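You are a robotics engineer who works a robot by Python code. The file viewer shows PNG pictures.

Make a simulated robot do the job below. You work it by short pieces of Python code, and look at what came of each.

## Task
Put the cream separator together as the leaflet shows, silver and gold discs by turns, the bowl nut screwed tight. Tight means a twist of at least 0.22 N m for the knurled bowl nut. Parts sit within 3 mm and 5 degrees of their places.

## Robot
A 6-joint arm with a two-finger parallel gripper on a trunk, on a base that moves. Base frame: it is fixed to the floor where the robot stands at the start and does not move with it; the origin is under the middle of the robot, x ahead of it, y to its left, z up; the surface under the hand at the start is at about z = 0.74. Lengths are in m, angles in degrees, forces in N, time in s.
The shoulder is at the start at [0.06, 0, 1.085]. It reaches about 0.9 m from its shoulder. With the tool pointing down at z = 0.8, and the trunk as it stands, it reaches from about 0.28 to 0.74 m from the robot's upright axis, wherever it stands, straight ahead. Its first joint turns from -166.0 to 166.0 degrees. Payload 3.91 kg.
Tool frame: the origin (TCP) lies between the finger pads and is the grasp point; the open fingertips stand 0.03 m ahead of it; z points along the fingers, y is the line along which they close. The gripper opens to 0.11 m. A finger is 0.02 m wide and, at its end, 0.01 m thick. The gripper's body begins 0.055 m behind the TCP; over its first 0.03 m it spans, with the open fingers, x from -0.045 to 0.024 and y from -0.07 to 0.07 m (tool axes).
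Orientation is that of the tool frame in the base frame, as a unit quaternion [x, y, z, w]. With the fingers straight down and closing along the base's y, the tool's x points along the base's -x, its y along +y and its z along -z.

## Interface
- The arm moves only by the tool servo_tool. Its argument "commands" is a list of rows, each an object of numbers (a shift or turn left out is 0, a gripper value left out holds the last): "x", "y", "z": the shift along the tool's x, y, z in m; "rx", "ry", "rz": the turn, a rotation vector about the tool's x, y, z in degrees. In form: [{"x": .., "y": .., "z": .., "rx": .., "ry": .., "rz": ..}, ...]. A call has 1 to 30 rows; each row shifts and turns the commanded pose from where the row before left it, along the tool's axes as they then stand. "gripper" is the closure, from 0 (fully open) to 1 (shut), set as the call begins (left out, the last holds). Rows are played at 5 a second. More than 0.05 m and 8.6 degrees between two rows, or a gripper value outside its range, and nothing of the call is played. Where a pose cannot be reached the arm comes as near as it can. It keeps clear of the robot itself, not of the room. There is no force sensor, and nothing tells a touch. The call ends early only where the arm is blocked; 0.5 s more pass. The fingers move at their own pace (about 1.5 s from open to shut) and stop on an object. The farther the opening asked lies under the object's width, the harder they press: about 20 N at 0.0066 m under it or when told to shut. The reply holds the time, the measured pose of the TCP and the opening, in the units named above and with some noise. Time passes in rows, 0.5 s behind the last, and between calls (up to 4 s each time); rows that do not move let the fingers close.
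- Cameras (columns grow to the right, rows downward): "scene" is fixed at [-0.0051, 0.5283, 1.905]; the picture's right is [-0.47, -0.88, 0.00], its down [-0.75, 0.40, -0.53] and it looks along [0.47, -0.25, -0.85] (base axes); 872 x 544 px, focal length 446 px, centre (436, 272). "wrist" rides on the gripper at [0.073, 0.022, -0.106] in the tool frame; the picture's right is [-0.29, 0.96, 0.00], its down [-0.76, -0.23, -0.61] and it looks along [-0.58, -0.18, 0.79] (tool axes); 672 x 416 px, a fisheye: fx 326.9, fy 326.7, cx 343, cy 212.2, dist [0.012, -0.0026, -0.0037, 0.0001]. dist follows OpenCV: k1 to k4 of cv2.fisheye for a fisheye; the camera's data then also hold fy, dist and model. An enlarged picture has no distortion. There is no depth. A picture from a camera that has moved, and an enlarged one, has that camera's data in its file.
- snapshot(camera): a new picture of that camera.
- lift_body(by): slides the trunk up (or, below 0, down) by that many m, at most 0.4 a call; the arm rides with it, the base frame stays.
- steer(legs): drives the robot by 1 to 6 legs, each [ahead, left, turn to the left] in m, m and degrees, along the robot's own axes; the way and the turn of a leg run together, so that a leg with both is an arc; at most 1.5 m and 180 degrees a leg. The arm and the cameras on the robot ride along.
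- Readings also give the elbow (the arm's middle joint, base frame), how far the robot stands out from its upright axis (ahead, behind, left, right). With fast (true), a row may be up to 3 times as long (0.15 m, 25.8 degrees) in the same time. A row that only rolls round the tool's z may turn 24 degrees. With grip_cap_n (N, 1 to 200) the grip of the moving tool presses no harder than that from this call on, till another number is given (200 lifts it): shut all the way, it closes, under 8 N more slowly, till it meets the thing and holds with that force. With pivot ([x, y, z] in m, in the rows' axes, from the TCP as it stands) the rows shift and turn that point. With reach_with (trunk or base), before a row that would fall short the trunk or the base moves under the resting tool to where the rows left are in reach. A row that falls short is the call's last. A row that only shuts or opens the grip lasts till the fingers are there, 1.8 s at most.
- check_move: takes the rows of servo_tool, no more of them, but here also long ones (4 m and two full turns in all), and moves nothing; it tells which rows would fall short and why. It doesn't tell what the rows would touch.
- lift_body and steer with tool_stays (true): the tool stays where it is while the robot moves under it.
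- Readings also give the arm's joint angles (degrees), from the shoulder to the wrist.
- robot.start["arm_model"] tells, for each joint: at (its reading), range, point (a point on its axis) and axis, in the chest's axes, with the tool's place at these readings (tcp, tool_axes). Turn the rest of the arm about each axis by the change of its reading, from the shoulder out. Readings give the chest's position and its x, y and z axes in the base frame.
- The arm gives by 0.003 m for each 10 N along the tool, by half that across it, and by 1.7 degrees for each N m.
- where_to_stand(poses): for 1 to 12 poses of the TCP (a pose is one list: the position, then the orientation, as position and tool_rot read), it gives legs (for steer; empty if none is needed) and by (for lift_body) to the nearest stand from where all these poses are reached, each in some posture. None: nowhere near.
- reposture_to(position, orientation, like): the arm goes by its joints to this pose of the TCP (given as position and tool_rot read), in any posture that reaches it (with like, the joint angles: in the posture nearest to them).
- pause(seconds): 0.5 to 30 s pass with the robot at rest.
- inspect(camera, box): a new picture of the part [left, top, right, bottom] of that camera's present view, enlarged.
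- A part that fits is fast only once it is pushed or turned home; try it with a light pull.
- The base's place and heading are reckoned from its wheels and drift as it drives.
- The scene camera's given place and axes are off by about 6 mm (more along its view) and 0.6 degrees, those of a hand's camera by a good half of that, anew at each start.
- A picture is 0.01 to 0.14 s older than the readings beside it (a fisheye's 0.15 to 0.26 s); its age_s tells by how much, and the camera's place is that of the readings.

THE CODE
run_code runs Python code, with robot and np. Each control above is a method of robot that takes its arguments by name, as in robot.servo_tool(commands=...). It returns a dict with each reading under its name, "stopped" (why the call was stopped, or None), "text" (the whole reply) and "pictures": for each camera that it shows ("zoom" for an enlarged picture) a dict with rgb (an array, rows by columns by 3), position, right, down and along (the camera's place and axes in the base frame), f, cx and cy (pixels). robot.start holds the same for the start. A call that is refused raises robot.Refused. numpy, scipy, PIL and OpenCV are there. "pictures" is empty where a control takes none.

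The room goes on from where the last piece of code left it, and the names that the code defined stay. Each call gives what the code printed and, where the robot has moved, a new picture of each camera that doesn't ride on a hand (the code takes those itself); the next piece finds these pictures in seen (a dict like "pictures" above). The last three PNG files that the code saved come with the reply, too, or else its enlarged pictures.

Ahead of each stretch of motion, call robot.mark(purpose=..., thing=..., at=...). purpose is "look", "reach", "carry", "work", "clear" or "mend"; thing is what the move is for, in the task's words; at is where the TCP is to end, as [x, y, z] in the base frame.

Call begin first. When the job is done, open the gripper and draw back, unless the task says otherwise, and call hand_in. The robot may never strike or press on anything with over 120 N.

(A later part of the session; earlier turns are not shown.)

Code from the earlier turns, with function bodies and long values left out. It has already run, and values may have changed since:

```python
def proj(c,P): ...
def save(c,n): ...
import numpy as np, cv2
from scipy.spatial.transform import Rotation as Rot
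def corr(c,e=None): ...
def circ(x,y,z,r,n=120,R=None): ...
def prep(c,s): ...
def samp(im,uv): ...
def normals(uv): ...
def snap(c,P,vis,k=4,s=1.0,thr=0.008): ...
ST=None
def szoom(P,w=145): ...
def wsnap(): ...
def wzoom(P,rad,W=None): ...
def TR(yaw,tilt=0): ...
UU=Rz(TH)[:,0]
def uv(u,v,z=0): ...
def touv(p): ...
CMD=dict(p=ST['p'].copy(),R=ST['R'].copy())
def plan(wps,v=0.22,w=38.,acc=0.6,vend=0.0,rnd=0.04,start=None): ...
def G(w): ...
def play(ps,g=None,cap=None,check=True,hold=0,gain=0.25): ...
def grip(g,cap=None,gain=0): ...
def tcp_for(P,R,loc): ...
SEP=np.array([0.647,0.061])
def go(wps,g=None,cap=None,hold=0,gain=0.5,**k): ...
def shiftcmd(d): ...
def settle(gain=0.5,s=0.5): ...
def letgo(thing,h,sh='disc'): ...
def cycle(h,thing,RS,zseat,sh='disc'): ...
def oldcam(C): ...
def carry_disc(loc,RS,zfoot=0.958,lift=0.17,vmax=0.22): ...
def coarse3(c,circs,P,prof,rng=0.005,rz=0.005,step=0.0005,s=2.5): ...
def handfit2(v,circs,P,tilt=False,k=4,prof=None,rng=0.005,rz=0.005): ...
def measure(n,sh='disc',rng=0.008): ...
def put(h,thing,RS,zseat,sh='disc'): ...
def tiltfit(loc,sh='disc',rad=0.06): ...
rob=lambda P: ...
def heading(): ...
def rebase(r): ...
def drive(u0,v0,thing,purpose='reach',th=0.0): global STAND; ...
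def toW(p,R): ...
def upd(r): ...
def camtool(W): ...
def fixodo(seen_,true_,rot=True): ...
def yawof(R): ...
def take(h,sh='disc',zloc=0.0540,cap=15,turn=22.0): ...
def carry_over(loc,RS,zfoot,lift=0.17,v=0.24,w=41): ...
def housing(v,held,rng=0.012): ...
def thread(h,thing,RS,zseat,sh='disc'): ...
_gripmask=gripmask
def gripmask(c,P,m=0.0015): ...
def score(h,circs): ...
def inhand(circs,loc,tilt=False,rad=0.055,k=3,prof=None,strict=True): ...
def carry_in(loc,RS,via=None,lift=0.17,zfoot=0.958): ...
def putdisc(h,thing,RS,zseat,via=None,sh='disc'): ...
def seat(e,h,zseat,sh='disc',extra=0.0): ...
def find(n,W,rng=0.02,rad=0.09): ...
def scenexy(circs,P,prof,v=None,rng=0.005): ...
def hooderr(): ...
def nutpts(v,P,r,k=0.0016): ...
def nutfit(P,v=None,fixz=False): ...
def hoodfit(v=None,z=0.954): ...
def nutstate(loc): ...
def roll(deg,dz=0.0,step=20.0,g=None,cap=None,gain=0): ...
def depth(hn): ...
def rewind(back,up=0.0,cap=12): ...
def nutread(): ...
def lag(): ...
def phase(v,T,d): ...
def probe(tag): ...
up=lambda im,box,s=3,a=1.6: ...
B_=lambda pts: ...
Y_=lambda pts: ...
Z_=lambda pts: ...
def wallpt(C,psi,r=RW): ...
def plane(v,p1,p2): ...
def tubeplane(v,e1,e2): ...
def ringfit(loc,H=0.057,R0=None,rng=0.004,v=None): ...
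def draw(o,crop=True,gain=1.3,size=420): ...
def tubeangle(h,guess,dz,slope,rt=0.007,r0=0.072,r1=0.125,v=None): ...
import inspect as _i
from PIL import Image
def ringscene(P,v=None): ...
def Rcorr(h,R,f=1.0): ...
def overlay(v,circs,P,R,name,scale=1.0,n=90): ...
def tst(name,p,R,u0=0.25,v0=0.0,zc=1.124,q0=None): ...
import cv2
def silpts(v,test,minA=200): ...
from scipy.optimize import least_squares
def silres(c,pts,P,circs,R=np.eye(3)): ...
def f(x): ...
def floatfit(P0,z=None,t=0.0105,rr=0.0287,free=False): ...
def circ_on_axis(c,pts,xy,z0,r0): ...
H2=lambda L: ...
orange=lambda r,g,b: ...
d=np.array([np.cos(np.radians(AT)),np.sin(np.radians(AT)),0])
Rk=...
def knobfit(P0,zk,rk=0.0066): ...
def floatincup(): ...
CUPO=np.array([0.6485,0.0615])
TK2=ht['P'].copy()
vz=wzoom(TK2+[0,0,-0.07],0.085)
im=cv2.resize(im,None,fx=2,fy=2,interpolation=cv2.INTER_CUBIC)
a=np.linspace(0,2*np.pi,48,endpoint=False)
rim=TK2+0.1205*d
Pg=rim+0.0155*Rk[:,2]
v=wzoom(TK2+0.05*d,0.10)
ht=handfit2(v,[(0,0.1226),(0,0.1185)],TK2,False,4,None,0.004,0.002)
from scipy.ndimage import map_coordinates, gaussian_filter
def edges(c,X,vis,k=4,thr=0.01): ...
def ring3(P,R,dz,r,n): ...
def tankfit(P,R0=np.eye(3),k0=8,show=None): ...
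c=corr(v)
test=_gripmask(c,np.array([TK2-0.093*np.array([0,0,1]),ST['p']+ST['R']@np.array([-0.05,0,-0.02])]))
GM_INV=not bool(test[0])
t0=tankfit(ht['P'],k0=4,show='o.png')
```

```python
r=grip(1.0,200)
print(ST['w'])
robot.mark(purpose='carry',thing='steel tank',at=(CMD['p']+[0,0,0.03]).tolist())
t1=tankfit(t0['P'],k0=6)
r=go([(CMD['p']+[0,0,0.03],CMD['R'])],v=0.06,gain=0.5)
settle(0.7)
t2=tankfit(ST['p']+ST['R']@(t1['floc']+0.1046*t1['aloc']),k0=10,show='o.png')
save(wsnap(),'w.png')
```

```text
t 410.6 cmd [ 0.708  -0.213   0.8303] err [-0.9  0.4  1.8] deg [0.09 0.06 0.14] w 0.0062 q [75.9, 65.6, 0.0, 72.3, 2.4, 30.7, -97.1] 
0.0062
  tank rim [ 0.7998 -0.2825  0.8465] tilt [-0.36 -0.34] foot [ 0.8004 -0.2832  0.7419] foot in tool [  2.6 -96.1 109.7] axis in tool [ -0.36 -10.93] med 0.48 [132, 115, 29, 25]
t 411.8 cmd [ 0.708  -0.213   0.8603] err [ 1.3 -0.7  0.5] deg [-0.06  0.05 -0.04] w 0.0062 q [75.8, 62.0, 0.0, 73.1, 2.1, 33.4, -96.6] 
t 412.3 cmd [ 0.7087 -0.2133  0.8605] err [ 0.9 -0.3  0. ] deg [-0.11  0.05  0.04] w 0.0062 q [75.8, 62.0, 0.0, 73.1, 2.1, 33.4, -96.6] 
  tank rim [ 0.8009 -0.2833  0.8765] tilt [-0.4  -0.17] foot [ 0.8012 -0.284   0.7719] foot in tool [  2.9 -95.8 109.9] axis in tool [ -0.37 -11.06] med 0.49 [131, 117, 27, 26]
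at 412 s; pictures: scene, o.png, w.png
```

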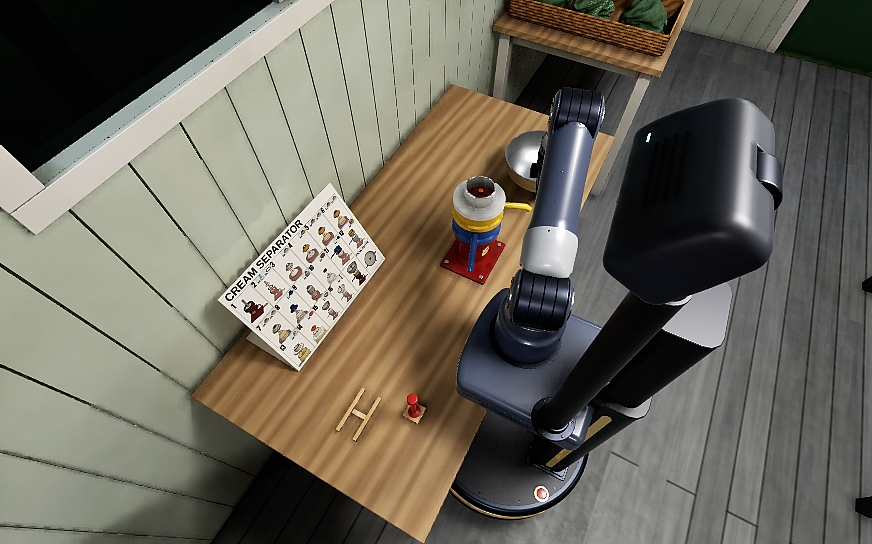

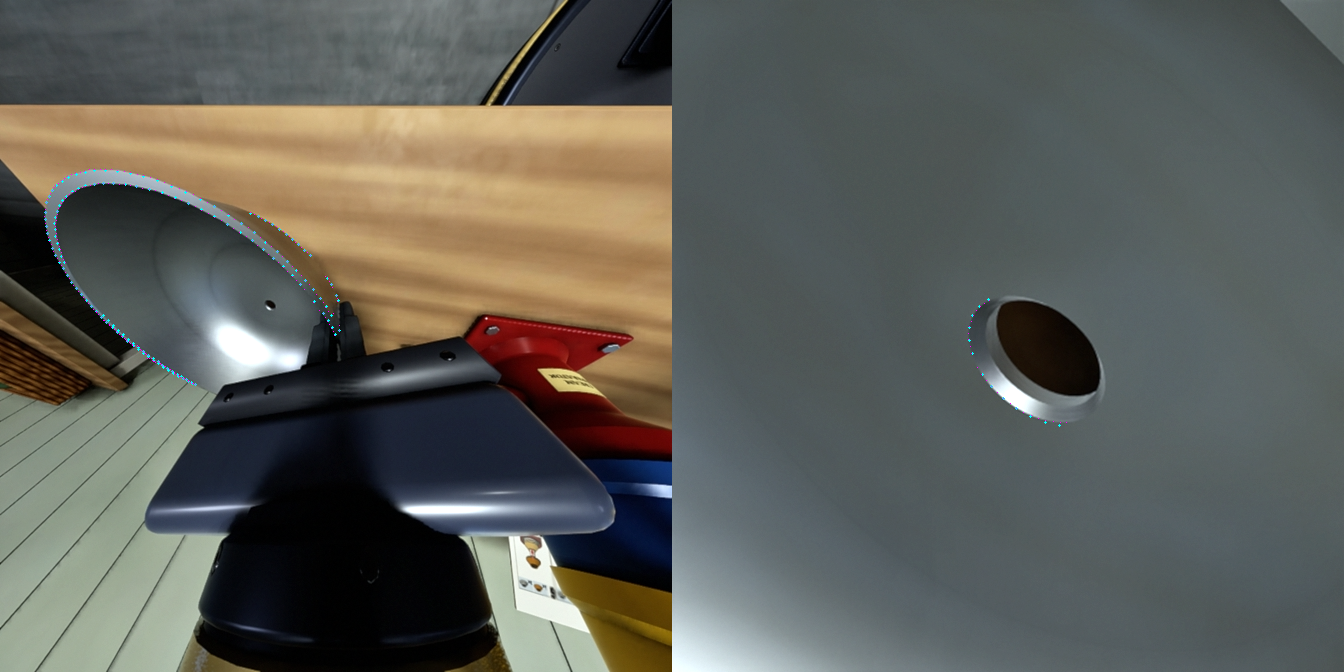

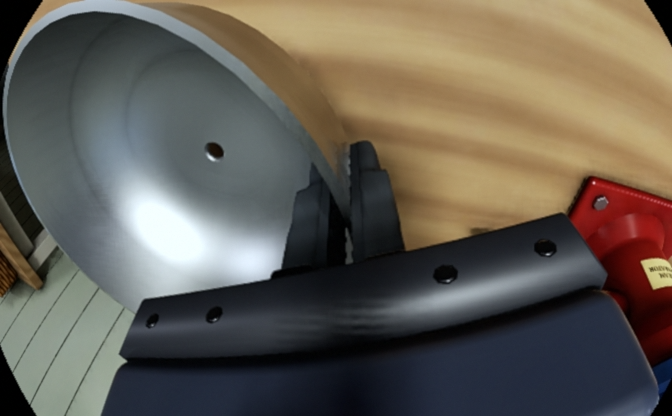

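```python
FLOC=t2['floc'].copy(); ALOC=t2['aloc'].copy()
Rg=Rot.from_rotvec(np.radians([0.25,0.25,0])).as_matrix()@ST['R']
Pg=tcp_for(np.r_[CUPO,1.060],Rg,FLOC); print(Pg,touv(Pg))
p0=CMD['p'].copy()
wps=[(uv(0.478,-0.535,Pg[2]+0.022),Rg,0.08),(Pg+[0,0,0.02],Rg,0.018),(Pg,Rg)]
ps=plan(wps,v=0.18,acc=0.4)
for p,R in ps:
    ft=p+R@FLOC; print(np.round(touv(p),3),round(p[2],3),'foot z',round(ft[2],3),'foot dist',round(np.linalg.norm(ft[:2]-CUPO),3))
```

```text
[0.557  0.1316 1.1493] [ 0.5357 -0.2014]
[ 0.47  -0.572] 0.869 foot z 0.781 foot dist 0.377
[ 0.471 -0.569] 0.894 foot z 0.805 foot dist 0.374
[ 0.471 -0.564] 0.929 foot z 0.84 foot dist 0.369
[ 0.472 -0.56 ] 0.965 foot z 0.876 foot dist 0.365
[ 0.473 -0.556] 1.0 foot z 0.911 foot dist 0.36
[ 0.474 -0.551] 1.036 foot z 0.947 foot dist 0.356
[ 0.475 -0.547] 1.071 foot z 0.982 foot dist 0.351
[ 0.476 -0.542] 1.106 foot z 1.017 foot dist 0.346
[ 0.478 -0.532] 1.134 foot z 1.045 foot dist 0.335
[ 0.482 -0.514] 1.154 foot z 1.065 foot dist 0.317
[ 0.486 -0.489] 1.167 foot z 1.077 foot dist 0.292
[ 0.491 -0.458] 1.171 foot z 1.082 foot dist 0.26
[ 0.497 -0.423] 1.171 foot z 1.081 foot dist 0.224
[ 0.504 -0.387] 1.17 foot z 1.081 foot dist 0.189
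[ 0.51  -0.352] 1.17 foot z 1.081 foot dist 0.153
[ 0.516 -0.317] 1.17 foot z 1.081 foot dist 0.117
[ 0.522 -0.281] 1.17 foot z 1.08 foot dist 0.081
[ 0.528 -0.247] 1.17 foot z 1.08 foot dist 0.046
[ 0.533 -0.219] 1.169 foot z 1.08 foot dist 0.018
[ 0.535 -0.205] 1.163 foot z 1.074 foot dist 0.003
[ 0.536 -0.202] 1.154 foot z 1.065 foot dist 0.0
[ 0.536 -0.201] 1.149 foot z 1.06 foot dist 0.0
at 412 s; pictures: none, as the robot has not moved
```

```python
robot.mark(purpose='carry',thing='steel tank',at=Pg.tolist())
r=play(ps,gain=0.5)
settle()
t3=tankfit(ST['p']+ST['R']@(FLOC+0.1046*ALOC),k0=6,show='o.png')
sv=szoom(np.r_[SEP,1.08],170); save(sv,'s.png')
v=wzoom(np.r_[CUPO,0.97],0.11); save(v,'w.png')
```

```text
t 417.8 cmd [0.557  0.1316 1.1493] err [-2.2 -0.4 -0.6] deg [-0.1  -0.1  -0.07] w 0.0062 q [34.9, -6.2, 0.0, 114.4, -7.2, 62.6, -51.3] 
t 418.3 cmd [0.5558 0.1314 1.149 ] err [-1.2 -0.1 -0.2] deg [-0.06 -0.05 -0.03] w 0.0062 q [34.9, -6.2, 0.0, 114.4, -7.2, 62.6, -51.2] 
  tank rim [0.6469 0.0612 1.1643] tilt [-0.12  0.02] foot [0.6468 0.061  1.0597] foot in tool [  3.  -95.8 110. ] axis in tool [ -0.29 -11.15] med 0.46 [132, 122, 35, 26]
at 418 s; pictures: scene, o.png, s.png, w.png
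```

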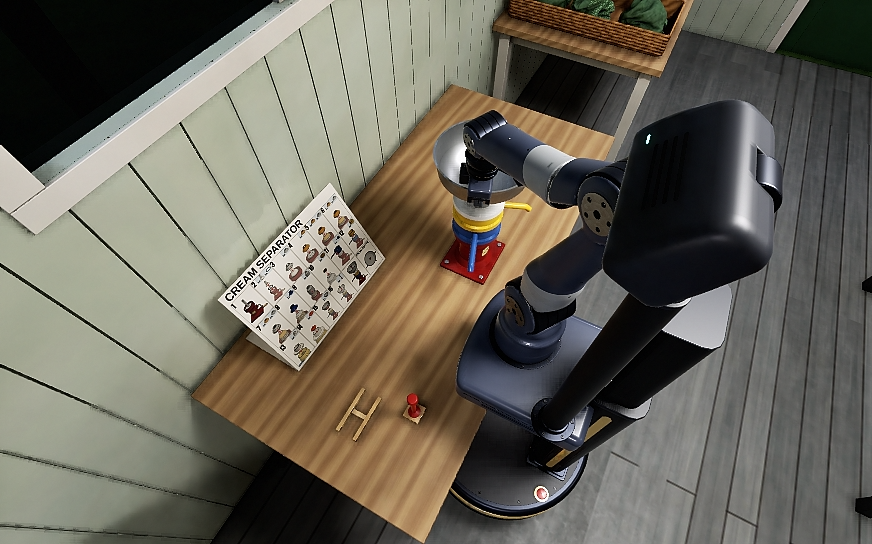

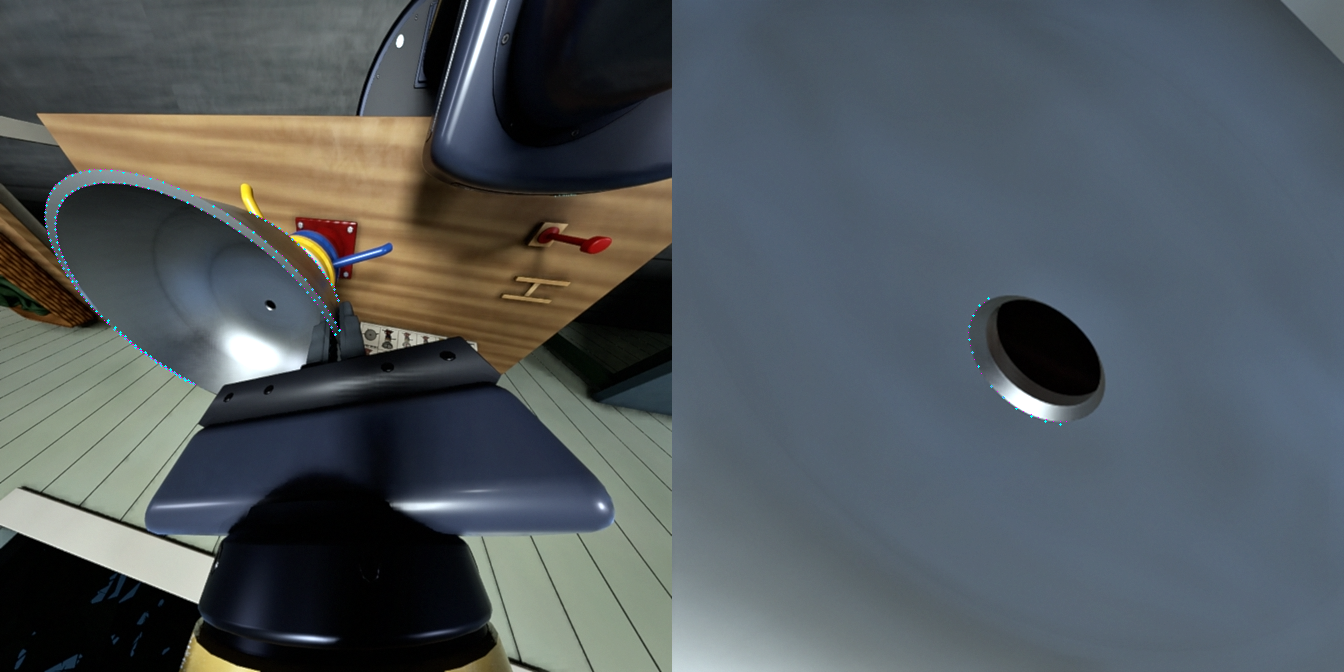

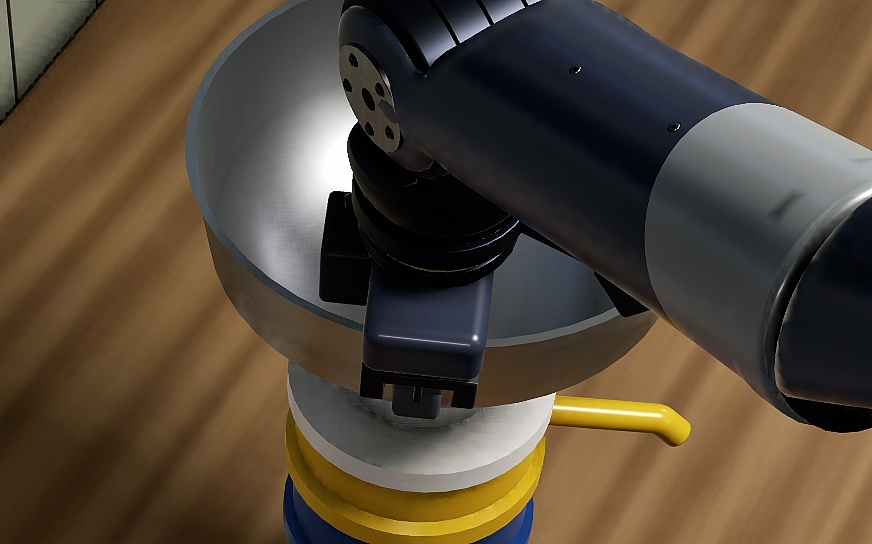

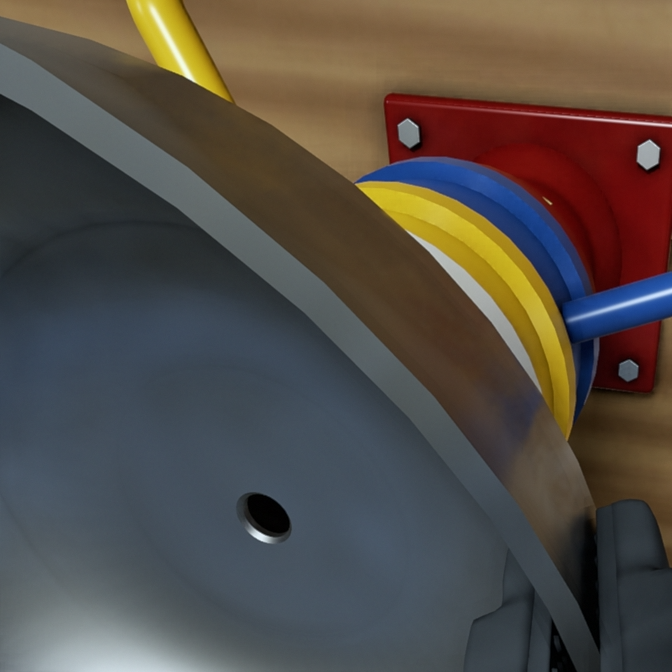

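```python
def arcfit(c,P,specs,visf,k0=8,show=None,freez=False):
    P=np.array(P,float)
    for k in (k0,3,2):
        obs=[]
        for dz,r_ in specs:
            X=ring3(P,np.eye(3),dz,r_,240); obs.append(edges(c,X,visf(X,dz,r_),k))
        def f(x):
            Pn=P+np.r_[x[:2],x[2] if freez else 0]
            return np.concatenate([((np.array(proj(c,ring3(Pn,np.eye(3),dz,r_,240)[idx]))[:,:2]-e)*nn).sum(1) for (dz,r_),(e,nn,idx) in zip(specs,obs) if len(idx)])
        s=least_squares(f,np.zeros(3),loss='cauchy',f_scale=0.7,x_scale=0.001); P=P+np.r_[s.x[:2],s.x[2] if freez else 0]
    print('  arc centre',np.round(P,4),'med',round(np.median(abs(s.fun)),2),[len(o[2]) for o in obs])
    if show:
        im=np.clip(c['rgb'].astype(float)*1.3,0,255).astype(np.uint8).copy()
        for (dz,r_),(e,nn,idx) in zip(specs,obs):
            if len(idx):
                for q_ in np.array(proj(c,ring3(P,np.eye(3),dz,r_,240)[idx]))[::2]: cv2.circle(im,(int(round(q_[0])),int(round(q_[1]))),1,(0,255,255),-1)
            for q_ in e: im[int(round(q_[1])),int(round(q_[0]))]=(255,0,255)
        Image.fromarray(im).save(show)
    return P
def behind_tank(c,X,t,m=0.002):
    o=c['position']; hid=np.zeros(len(X),bool)
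    for dz,r_ in [(0,0.1226),(-0.027,0.117),(-0.0537,0.1109),(-0.07,0.097),(-0.089,0.08)]:
        zz=t['P'][2]+dz; s_=(zz-o[2])/(X[:,2]-o[2]); Q=o+s_[:,None]*(X-o)
        hid|=(np.linalg.norm(Q[:,:2]-t['P'][:2],axis=1)<r_+m)&(s_<1)
    return hid
def facing(c,X,P,m=0.02):
    rad=X[:,:2]-P[:2]; rad/=np.linalg.norm(rad,axis=1)[:,None]; return (rad*(c['position'][:2]-X[:,:2])).sum(1)>m
def stack_wrist(t,show=None):
    c=corr(wzoom(np.r_[CUPO,0.97]+0.05*np.r_[d[:2],0],0.075)); P0=np.r_[CUPO,0.9975]
    vf=lambda X,dz,r_:facing(c,X,P0,0.012)&~behind_tank(c,X,t)
    out=[]
    for nm,sp,sh in [('cover',[(0,0.0684)],None),('yellow',[(-0.0485,0.0693)],None),('both',[(0,0.0684),(-0.0485,0.0693)],show)]:
        print(nm,end=''); out.append(arcfit(c,P0,sp,vf,k0=7,show=sh))
    return out
def stack_scene(t,show=None):
    c=corr(szoom(np.r_[SEP,1.10],190)); P0=np.r_[0.6487,0.0614,0.9975]
    vf=lambda X,dz,r_:facing(c,X,P0,0.05)&~behind_tank(c,X,t,0.004)
    print('scene cover',end=''); a=arcfit(c,P0,[(0,0.0684),(0.0148,0.0684)],vf,k0=4)
    def vt(X,dz,r_):
        an=np.degrees(np.arctan2(X[:,1]-t['P'][1],X[:,0]-t['P'][0]))%360
        ok=((an>0)&(an<122))|((an>165)&(an<188))|(an>352)
        if dz<0: ok=((an>80)&(an<125))|((an>160)&(an<205))
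        return ok
    print('scene tank',end=''); b=arcfit(c,t['P'],[(0,0.1226),(0,0.1185),(-0.0537,0.1109)],vt,k0=5,show=show)
    return a,b
sw=stack_wrist(t3,'o.png'); sa,sb=stack_scene(t3,'o2.png')
print('wrist: stack - foot',[np.round(1000*(q[:2]-t3['foot'][:2]),1) for q in sw],' scene: cover - tank',np.round(1000*(sa-sb)[:2],1))
```

```text
cover  arc centre [0.6485 0.0619 0.9975] med 0.19 [20]
yellow  arc centre [0.6491 0.0617 0.9975] med 0.24 [72]
both  arc centre [0.6491 0.0617 0.9975] med 0.19 [0, 72]
scene cover  arc centre [0.6483 0.0619 0.9975] med 0.26 [109, 102]
scene tank  arc centre [0.6468 0.0603 1.1643] med 0.26 [99, 98, 60]
wrist: stack - foot [array([1.7, 0.9]), array([2.2, 0.7]), array([2.2, 0.7])]  scene: cover - tank [1.5 1.7]
at 418 s; pictures: o.png, o2.png
```

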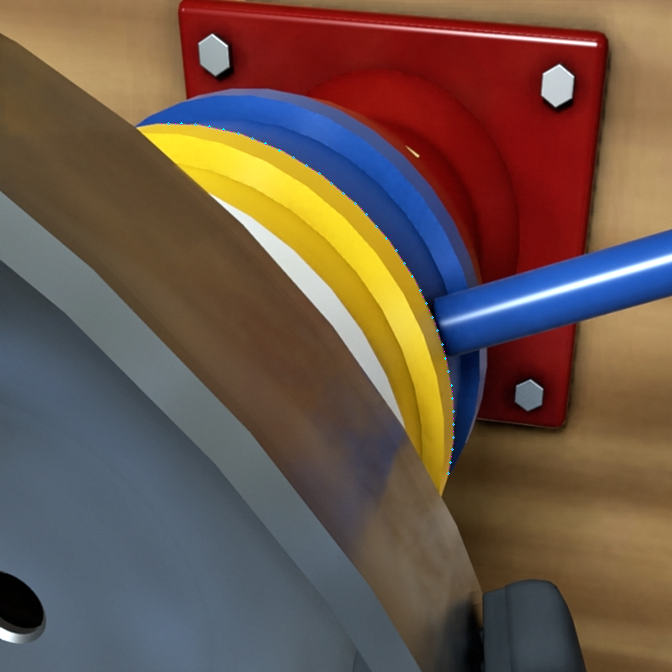

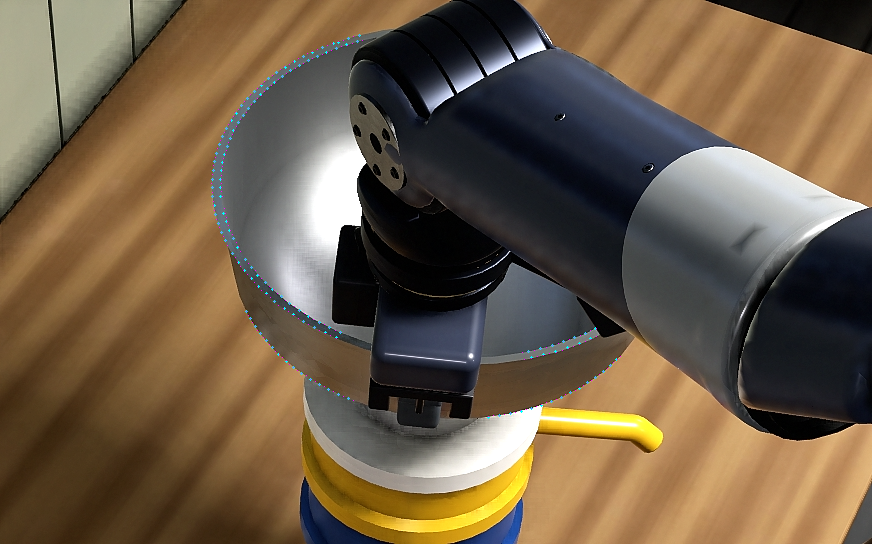

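```python
Pg=ST['p']+np.array([0.0014,0.0012,-0.0080]); Rg=ST['R'].copy()
robot.mark(purpose='carry',thing='steel tank',at=Pg.tolist())
r=go([(Pg,Rg)],v=0.025,gain=0.5)
settle()
t4=tankfit(ST['p']+ST['R']@(FLOC+0.1046*ALOC),k0=5)
sw=stack_wrist(t4,'o.png'); sa,sb=stack_scene(t4)
print('wrist: stack - foot',[np.round(1000*(q[:2]-t4['foot'][:2]),1) for q in sw],' scene: cover - tank',np.round(1000*(sa-sb)[:2],1))
```

```text
t 419.1 cmd [0.5567 0.1325 1.1409] err [-0.6 -0.  -0.4] deg [-0.02 -0.01 -0.06] w 0.0062 q [34.5, -5.4, 0.0, 115.2, -7.4, 61.1, -50.5] 
t 419.6 cmd [0.5564 0.1325 1.1407] err [-0.4 -0.  -0.1] deg [-0.   -0.01 -0.01] w 0.0062 q [34.5, -5.4, 0.0, 115.2, -7.4, 61.1, -50.5] 
  tank rim [0.6477 0.0623 1.1562] tilt [-0.13 -0.01] foot [0.6477 0.0621 1.0516] foot in tool [  3.  -95.8 109.9] axis in tool [ -0.28 -11.14] med 0.49 [133, 121, 33, 27]
coverTraceback (most recent call last):
  File "code163", line 6, in <module>
    sw=stack_wrist(t4,'o.png'); sa,sb=stack_scene(t4)
  File "code162", line 33, in stack_wrist
    print(nm,end=''); out.append(arcfit(c,P0,sp,vf,k0=7,show=sh))
                                 ~~~~~~^^^^^^^^^^^^^^^^^^^^^^^^^
  File "code162", line 10, in arcfit
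    s=least_squares(f,np.zeros(3),loss='cauchy',f_scale=0.7,x_scale=0.001); P=P+np.r_[s.x[:2],s.x[2] if freez else 0]
  File "code162", line 9, in f
    return np.concatenate([((np.array(proj(c,ring3(Pn,np.eye(3),dz,r_,240)[idx]))[:,:2]-e)*nn).sum(1) for (dz,r_),(e,nn,idx) in zip(specs,obs) if len(idx)])
           ~~~~~~~~~~~~~~^^^^^^^^^^^^^^^^^^^^^^^^^^^^^^^^^^^^^^^^^^^^^^^^^^^^^^^^^^^^^^^^^^^^^^^^^^^^^^^^^^^^^^^^^^^^^^^^^^^^^^^^^^^^^^^^^^^^^^^^^^^^^^^^^^^
ValueError: need at least one array to concatenate
at 420 s; pictures: scene, 1518_zoom.png, 1520_zoom.png, 1522_zoom.png
```

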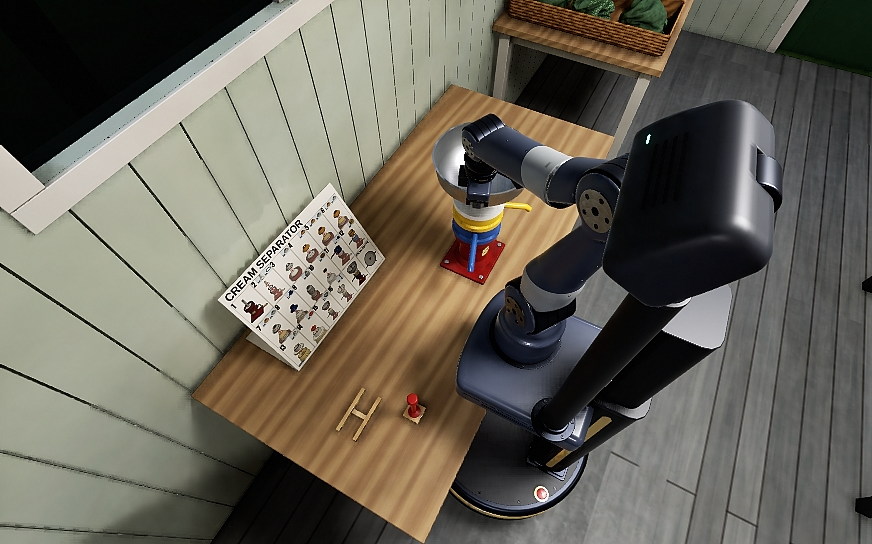

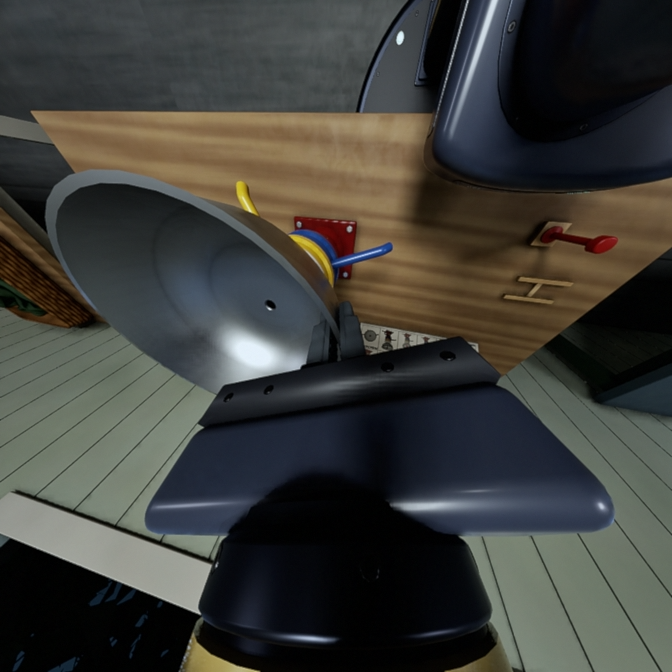

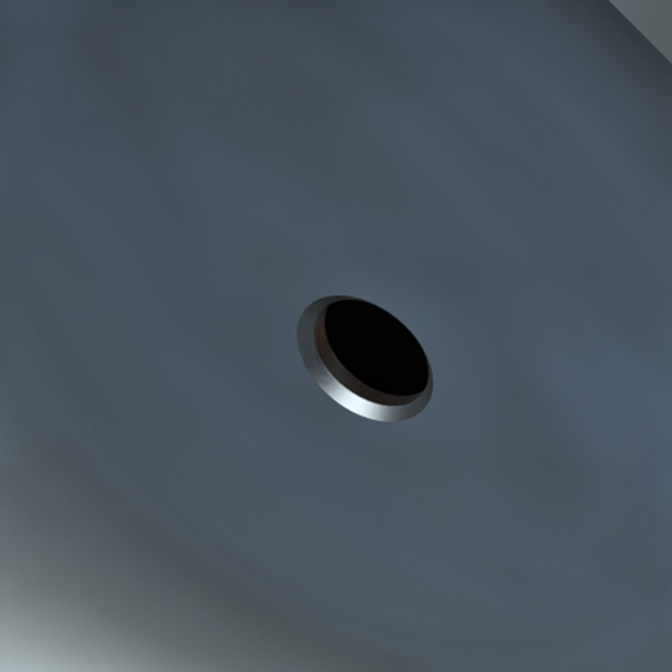

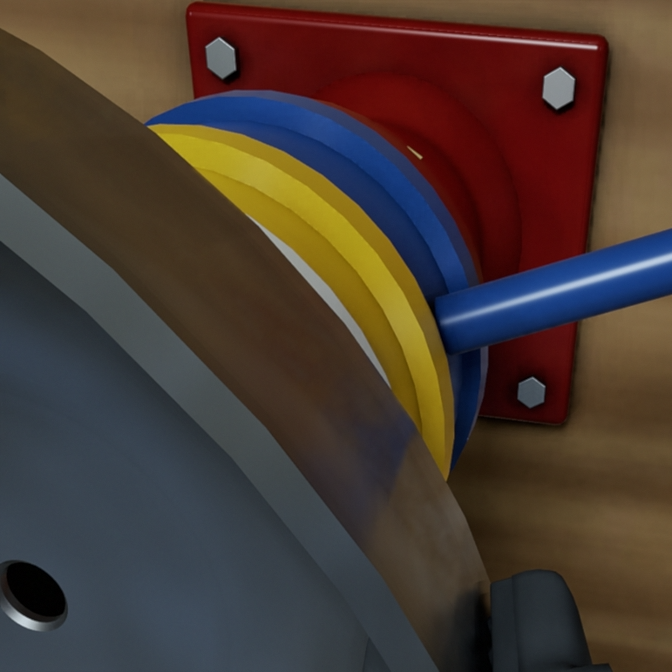

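```python
def stack_wrist(t,show=None):
    c=corr(wzoom(np.r_[CUPO,0.97]+0.05*np.r_[d[:2],0],0.075)); P0=np.r_[CUPO,0.9975]
    vf=lambda X,dz,r_:facing(c,X,P0,0.012)&~behind_tank(c,X,t)
    return arcfit(c,P0,[(-0.0485,0.0693)],vf,k0=7,show=show)
def rel(t):
    sw=stack_wrist(t,'o.png'); sa,sb=stack_scene(t,'o2.png')
    print('wrist: stack - foot',np.round(1000*(sw[:2]-t['foot'][:2]),1),' scene: cover - tank',np.round(1000*(sa-sb)[:2],1))
rel(t4)
```

```text
arc centre [0.6487 0.061  0.9975] med 0.25 [68]
scene cover  arc centre [0.6483 0.0619 0.9975] med 0.26 [109, 94]
scene tank  arc centre [0.6484 0.0618 1.1562] med 0.25 [100, 100, 60]
wrist: stack - foot [ 1.  -1.1]  scene: cover - tank [-0.1  0.1]
at 420 s; pictures: o.png, o2.png
```

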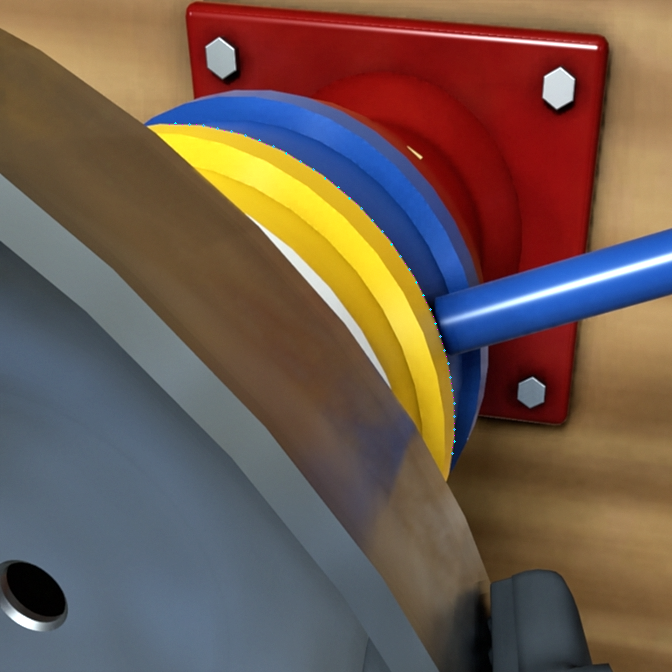

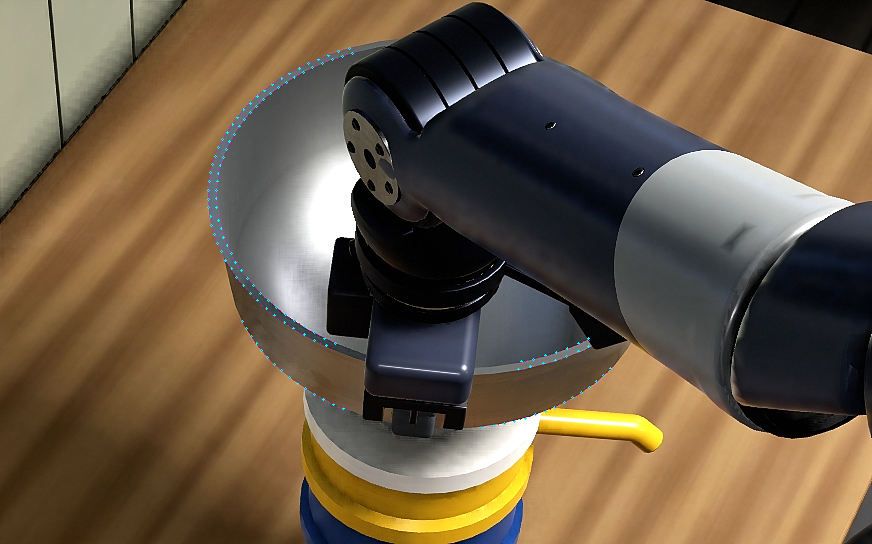

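```python
Pg=ST['p']+np.array([0.0003,-0.0003,-0.0098]); Rg=ST['R'].copy()
robot.mark(purpose='carry',thing='steel tank',at=Pg.tolist())
r=go([(Pg,Rg)],v=0.015,gain=0)
settle(0)
print('meas',ST['meas'][0])
t5=tankfit(ST['p']+ST['R']@(FLOC+0.1046*ALOC),k0=5)
t5m=dict(t5); t5m['P']=t5['P']+[0,0,ST['meas'][0][2]-ST['p'][2]]
rel(t5m)
```

```text
t 420.7 cmd [0.5565 0.1322 1.1308] err [2.5 1.6 1.1] deg [ 0.09 -0.08 -0.01] w 0.0062 q [34.5, -4.2, 0.0, 116.0, -7.6, 59.2, -50.2] 
t 421.2 cmd [0.5565 0.1322 1.1308] err [2.6 1.6 1. ] deg [ 0.07 -0.09  0.05] w 0.0062 q [34.4, -4.2, 0.0, 116.0, -7.6, 59.2, -50.1] 
meas [0.559  0.1338 1.1318]
  tank rim [0.648  0.0619 1.1463] tilt [-0.14  0.01] foot [0.648  0.0617 1.0417] foot in tool [  3.1 -95.8 110. ] axis in tool [ -0.29 -11.14] med 0.46 [131, 119, 32, 29]
  arc centre [0.647  0.0609 0.9975] med 0.25 [66]
scene cover  arc centre [0.649  0.062  0.9975] med 0.29 [104, 69]
scene tank  arc centre [0.6498 0.062  1.1473] med 0.27 [99, 97, 60]
wrist: stack - foot [-0.9 -0.8]  scene: cover - tank [-0.8 -0. ]
at 421 s; pictures: scene, o.png, o2.png
```

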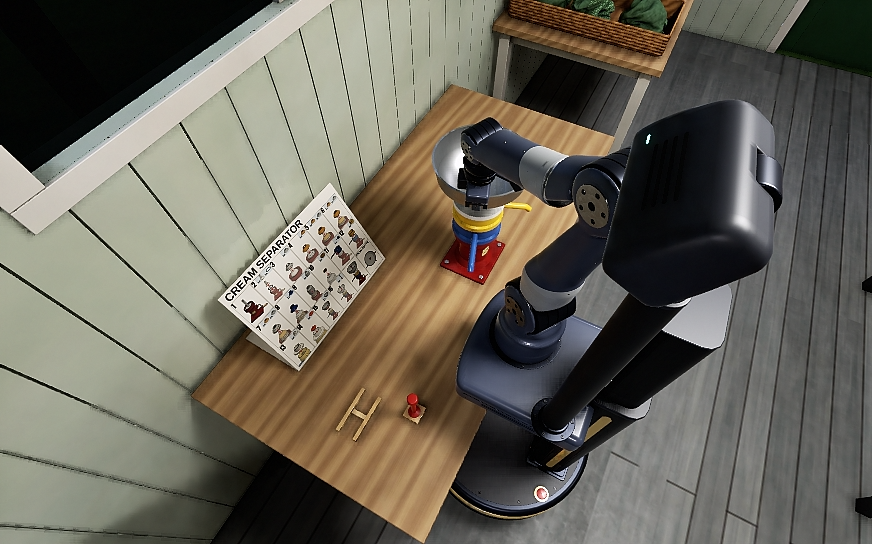

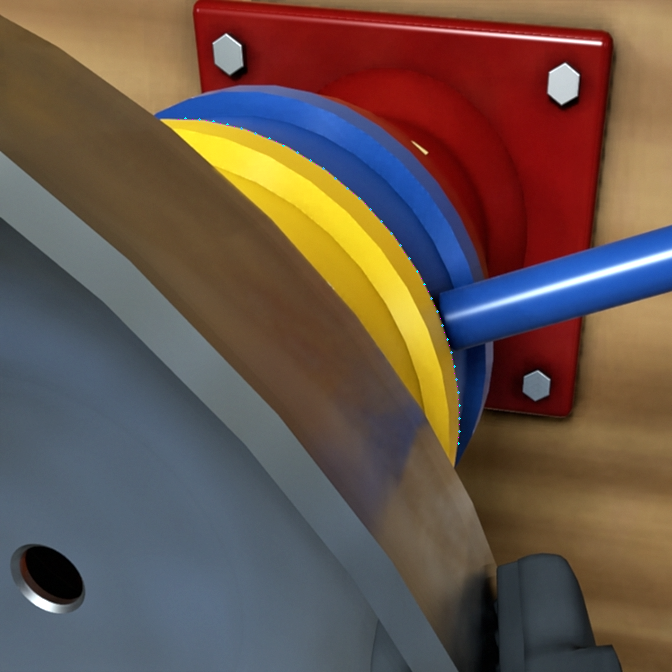

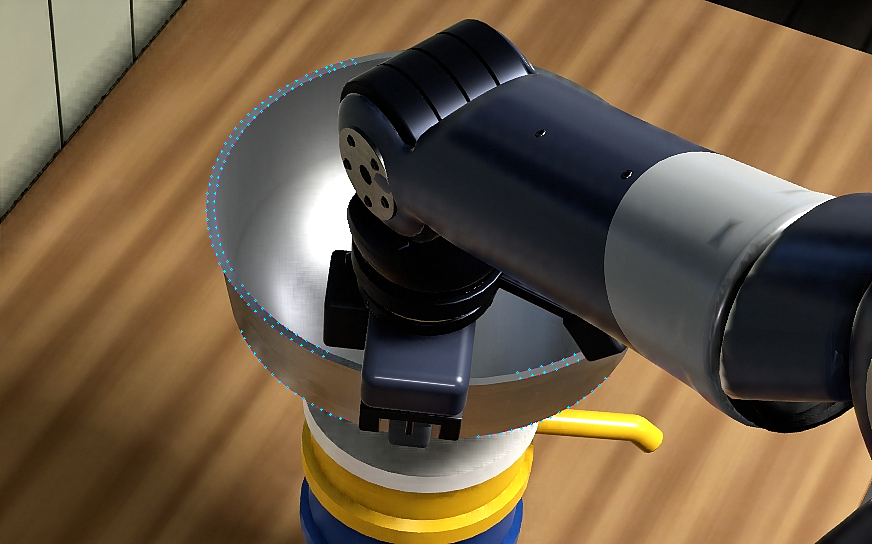

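```python
Pg=CMD['p']+np.array([-0.0018,-0.0013,-0.0006]); Rg=CMD['R'].copy()
robot.mark(purpose='carry',thing='steel tank',at=Pg.tolist())
r=play([((CMD['p']+Pg)/2,Rg),(Pg,Rg)],gain=0)
settle(0)
print('meas',ST['meas'][0])
t5=tankfit(ST['p']+ST['R']@(FLOC+0.1046*ALOC),k0=5)
t5m=dict(t5); t5m['P']=t5['P']+[0,0,ST['meas'][0][2]-ST['p'][2]]
rel(t5m)
```

```text
t 421.9 cmd [0.5547 0.1309 1.1302] err [ 1.1  1.8 -0.2] deg [-0.13 -0.4   0.18] w 0.0062 q [34.7, -4.7, 0.0, 116.6, -7.7, 58.7, -50.5] 
t 422.4 cmd [0.5547 0.1309 1.1302] err [ 1.1  1.8 -0.2] deg [-0.13 -0.4   0.22] w 0.0062 q [34.7, -4.7, 0.0, 116.6, -7.8, 58.7, -50.5] 
meas [0.5558 0.1327 1.1301]
  tank rim [0.6463 0.0609 1.146 ] tilt [-0.17 -0.05] foot [0.6464 0.0606 1.0414] foot in tool [  2.8 -95.9 109.8] axis in tool [ -0.29 -11.07] med 0.49 [134, 119, 32, 27]
  arc centre [0.6483 0.0632 0.9975] med 0.65 [15]
scene cover  arc centre [0.6489 0.062  0.9975] med 0.29 [100, 67]
scene tank  arc centre [0.6494 0.0606 1.1458] med 0.55 [75, 87, 59]
wrist: stack - foot [1.9 2.7]  scene: cover - tank [-0.4  1.3]
at 422 s; pictures: scene, o.png, o2.png
```

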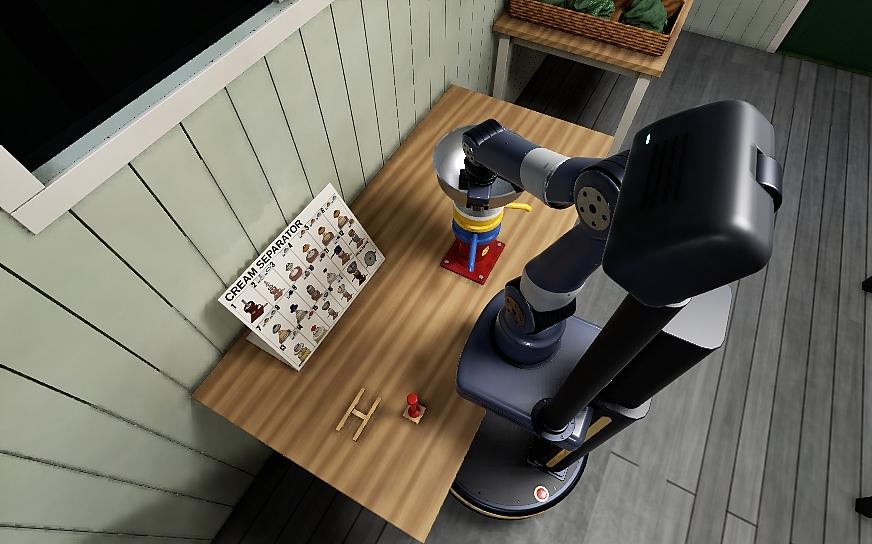

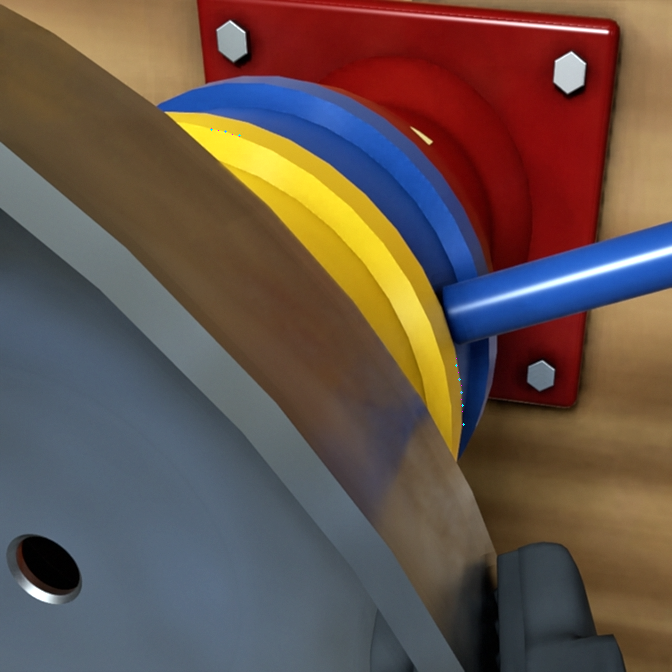

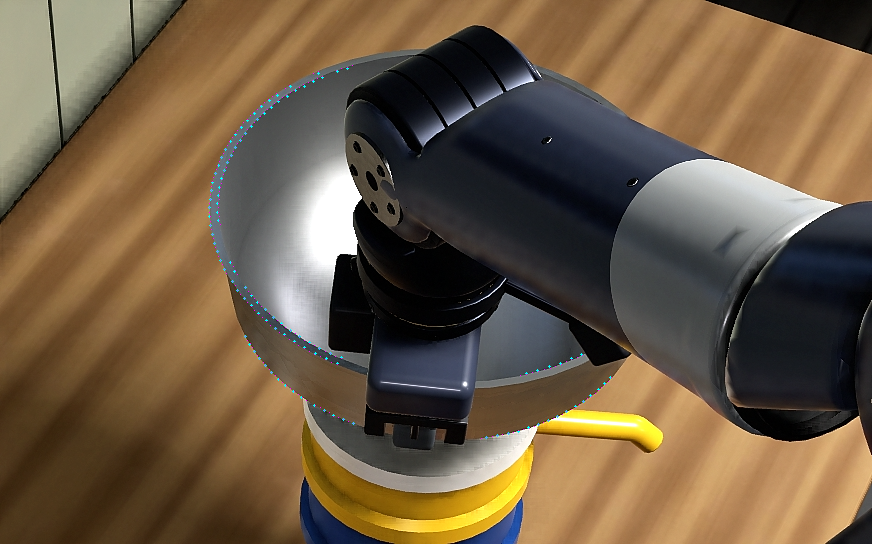

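```python
robot.mark(purpose='clear',thing='steel tank',at=CMD['p'].tolist())
r=grip(G(0.026),20)
settle(1.0)
t6=tankfit(ST['p']+ST['R']@(FLOC+0.1046*ALOC),k0=7,show='o3.png')
def stack_wrist(t,show=None):
    c=corr(wzoom(np.r_[CUPO,0.97]+0.05*np.r_[d[:2],0],0.075)); P0=np.r_[CUPO,0.9975]
    vf=lambda X,dz,r_:facing(c,X,P0,0.012)&~behind_tank(c,X,t)
    return arcfit(c,P0,[(-0.0485,0.0693)],vf,k0=10,show=show)
rel(t6)
```

```text
t 423.2 cmd [0.5547 0.1309 1.1302] err [2.6 0.5 0.2] deg [0.11 0.08 0.25] w 0.026 q [35.0, -4.3, 0.0, 116.3, -7.4, 59.0, -50.9] 
t 423.7 cmd [0.5547 0.1309 1.1302] err [2.7 0.5 0.2] deg [0.09 0.13 0.22] w 0.026 q [35.0, -4.3, 0.0, 116.3, -7.4, 59.0, -50.9] 
  tank rim [0.6492 0.0617 1.1466] tilt [-0.13  0.24] foot [0.6488 0.0614 1.042 ] foot in tool [  2.9 -95.7 109.2] axis in tool [ -0.42 -11.24] med 0.47 [134, 123, 35, 28]
  arc centre [0.6491 0.0616 0.9975] med 0.25 [64]
scene cover  arc centre [0.6489 0.062  0.9975] med 0.28 [104, 72]
scene tank  arc centre [0.6494 0.0606 1.1466] med 0.28 [99, 97, 60]
wrist: stack - foot [0.3 0.2]  scene: cover - tank [-0.5  1.4]
at 424 s; pictures: scene, o3.png, o.png, o2.png
```

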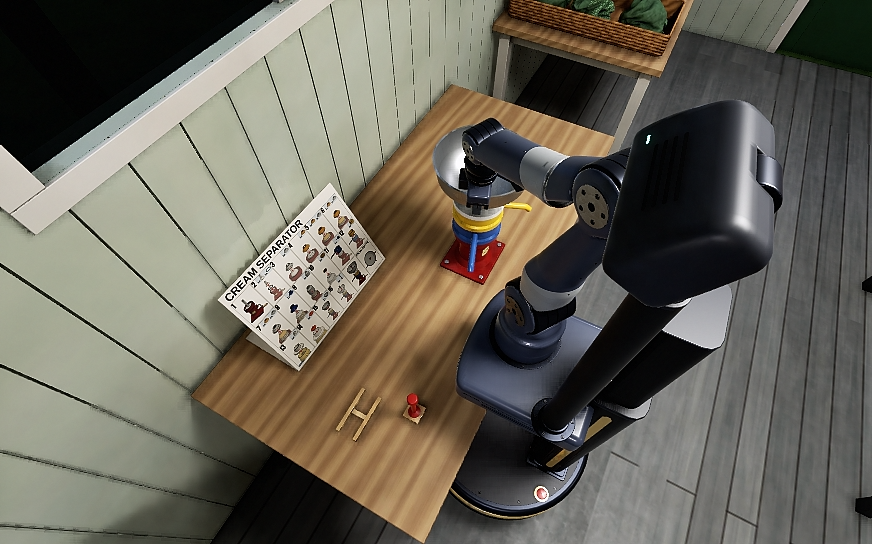

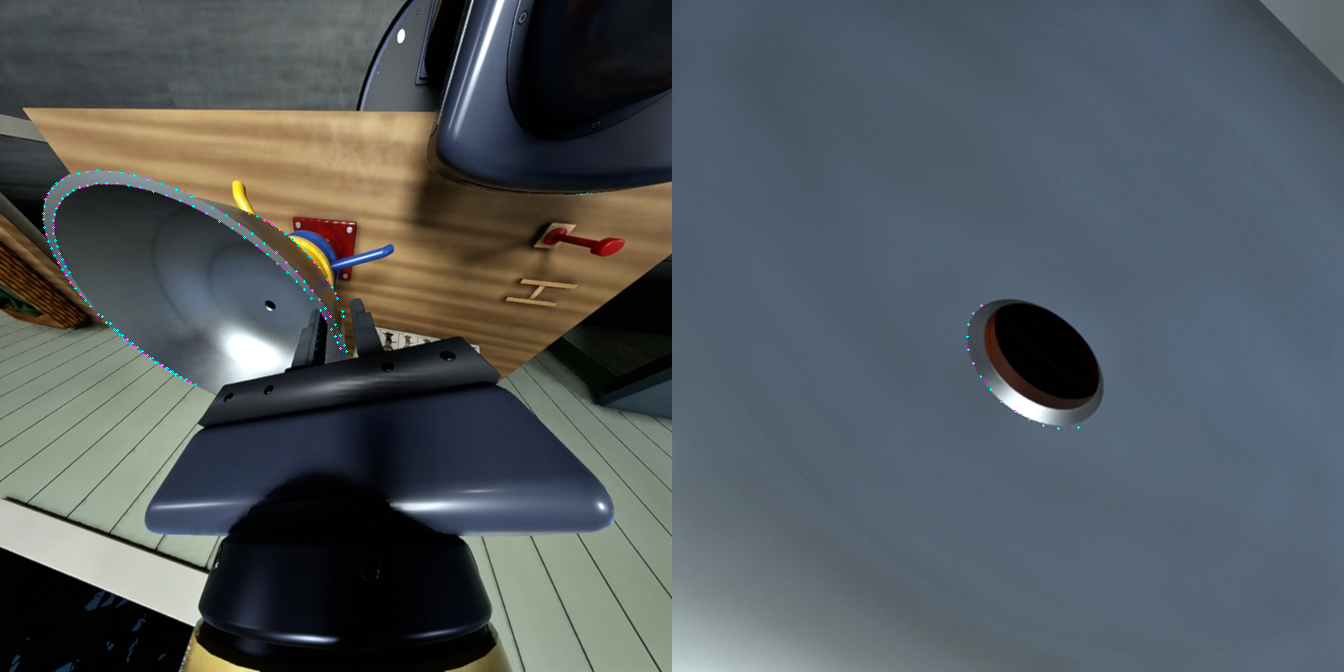

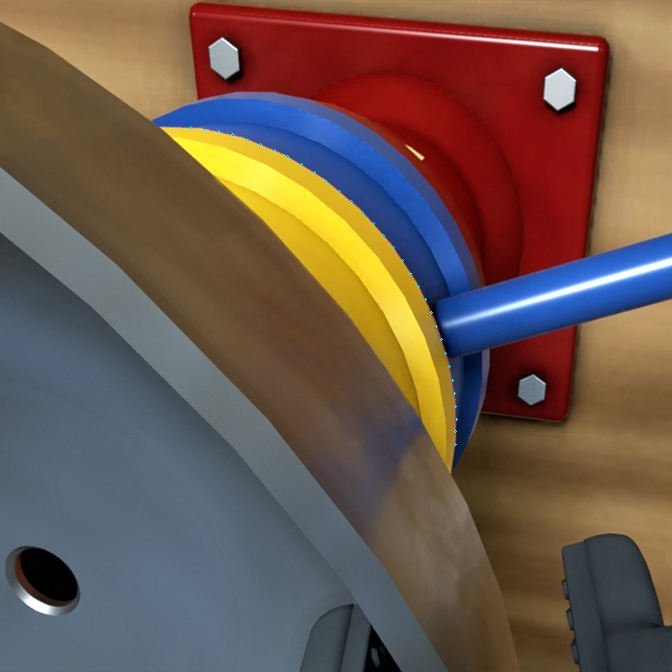

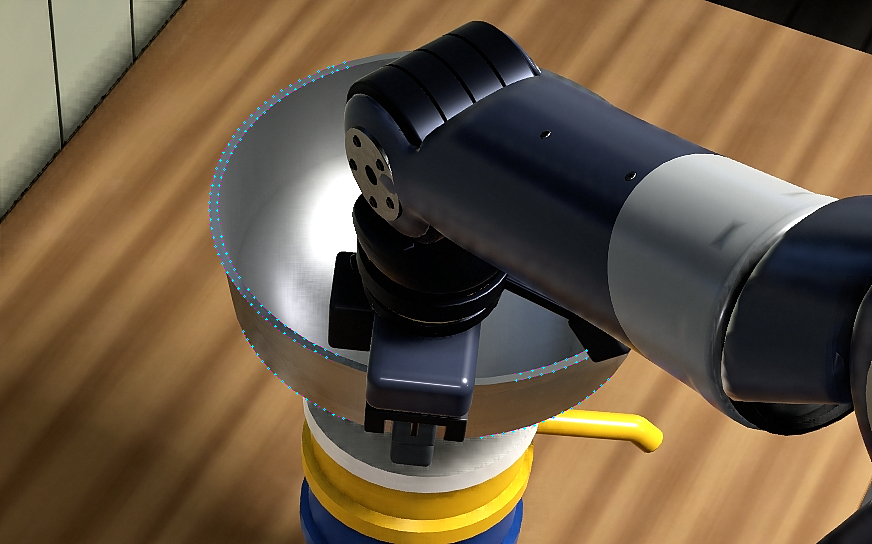

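```python
TANK=t6
PL=np.array([0.2985,0.4406,0.752])
pv=szoom(PL+[0,0,0.05],60); pwv=wzoom(PL+[0,0,0.055],0.075)
red=lambda r,g,b:(r>45)&(r>2.6*g)&(r>2.2*b)
save(pv,'p.png'); save(pwv,'pw.png')
a2=handfit2(pwv,[(0,0.016)],PL,False,3,[(0,0.005),(0.1,0.005)],0.008,0.002)
Rp=TR(-55)
def rows_between(ps,start=None):
    p0=CMD['p'];R0=CMD['R'];rows=[]
    for p,R in ps:
        dp=R0.T@(p-p0); rv=np.degrees(Rot.from_matrix(R0.T@R).as_rotvec())
        rows.append(dict(x=float(dp[0]),y=float(dp[1]),z=float(dp[2]),rx=float(rv[0]),ry=float(rv[1]),rz=float(rv[2]))); p0,R0=p,R
    return rows
Ph=np.r_[PL[:2],0.915]
p0=CMD['p'].copy(); R0=CMD['R'].copy()
wps=[(p0-0.075*R0[:,2],R0,0.015),(uv(0.56,0.02,1.17),TR(5),0.08),(np.r_[PL[:2],1.0]+0.01*UU,Rp,0.06),(Ph,Rp)]
ps=plan(wps)
for p,R in ps: print(np.round(touv(p),3),round(p[2],3),round(yawof(R),1))
print(robot.check_move(commands=rows_between(ps+[(np.r_[PL[:2],0.865],Rp)]))['text'])
```

```text
centre [0.3078 0.4233 0.7767] tool mm [-87.73 435.24 274.77] tilt [0. 0.] med 0.5 144
[ 0.535 -0.199] 1.143 53.9
[ 0.532 -0.193] 1.179 53.9
[ 0.532 -0.176] 1.202 51.0
[ 0.537 -0.144] 1.197 43.6
[ 0.541 -0.113] 1.192 36.3
[ 0.546 -0.082] 1.187 28.9
[ 0.55  -0.051] 1.182 21.6
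[ 0.554 -0.02 ] 1.176 14.3
[0.555 0.009] 1.166 6.9
[0.553 0.035] 1.152 -0.5
[0.548 0.059] 1.133 -8.0
[0.541 0.081] 1.112 -15.5
[0.534 0.104] 1.091 -23.0
[0.527 0.126] 1.069 -30.6
[0.519 0.149] 1.048 -38.1
[0.512 0.171] 1.027 -45.6
[0.506 0.188] 1.0 -53.1
[0.5   0.197] 0.968 -55.0
[0.496 0.199] 0.94 -55.0
[0.494 0.199] 0.922 -55.0
[0.494 0.199] 0.915 -55.0
every row is in reach
at 424 s; pictures: scene, p.png, pw.png
```

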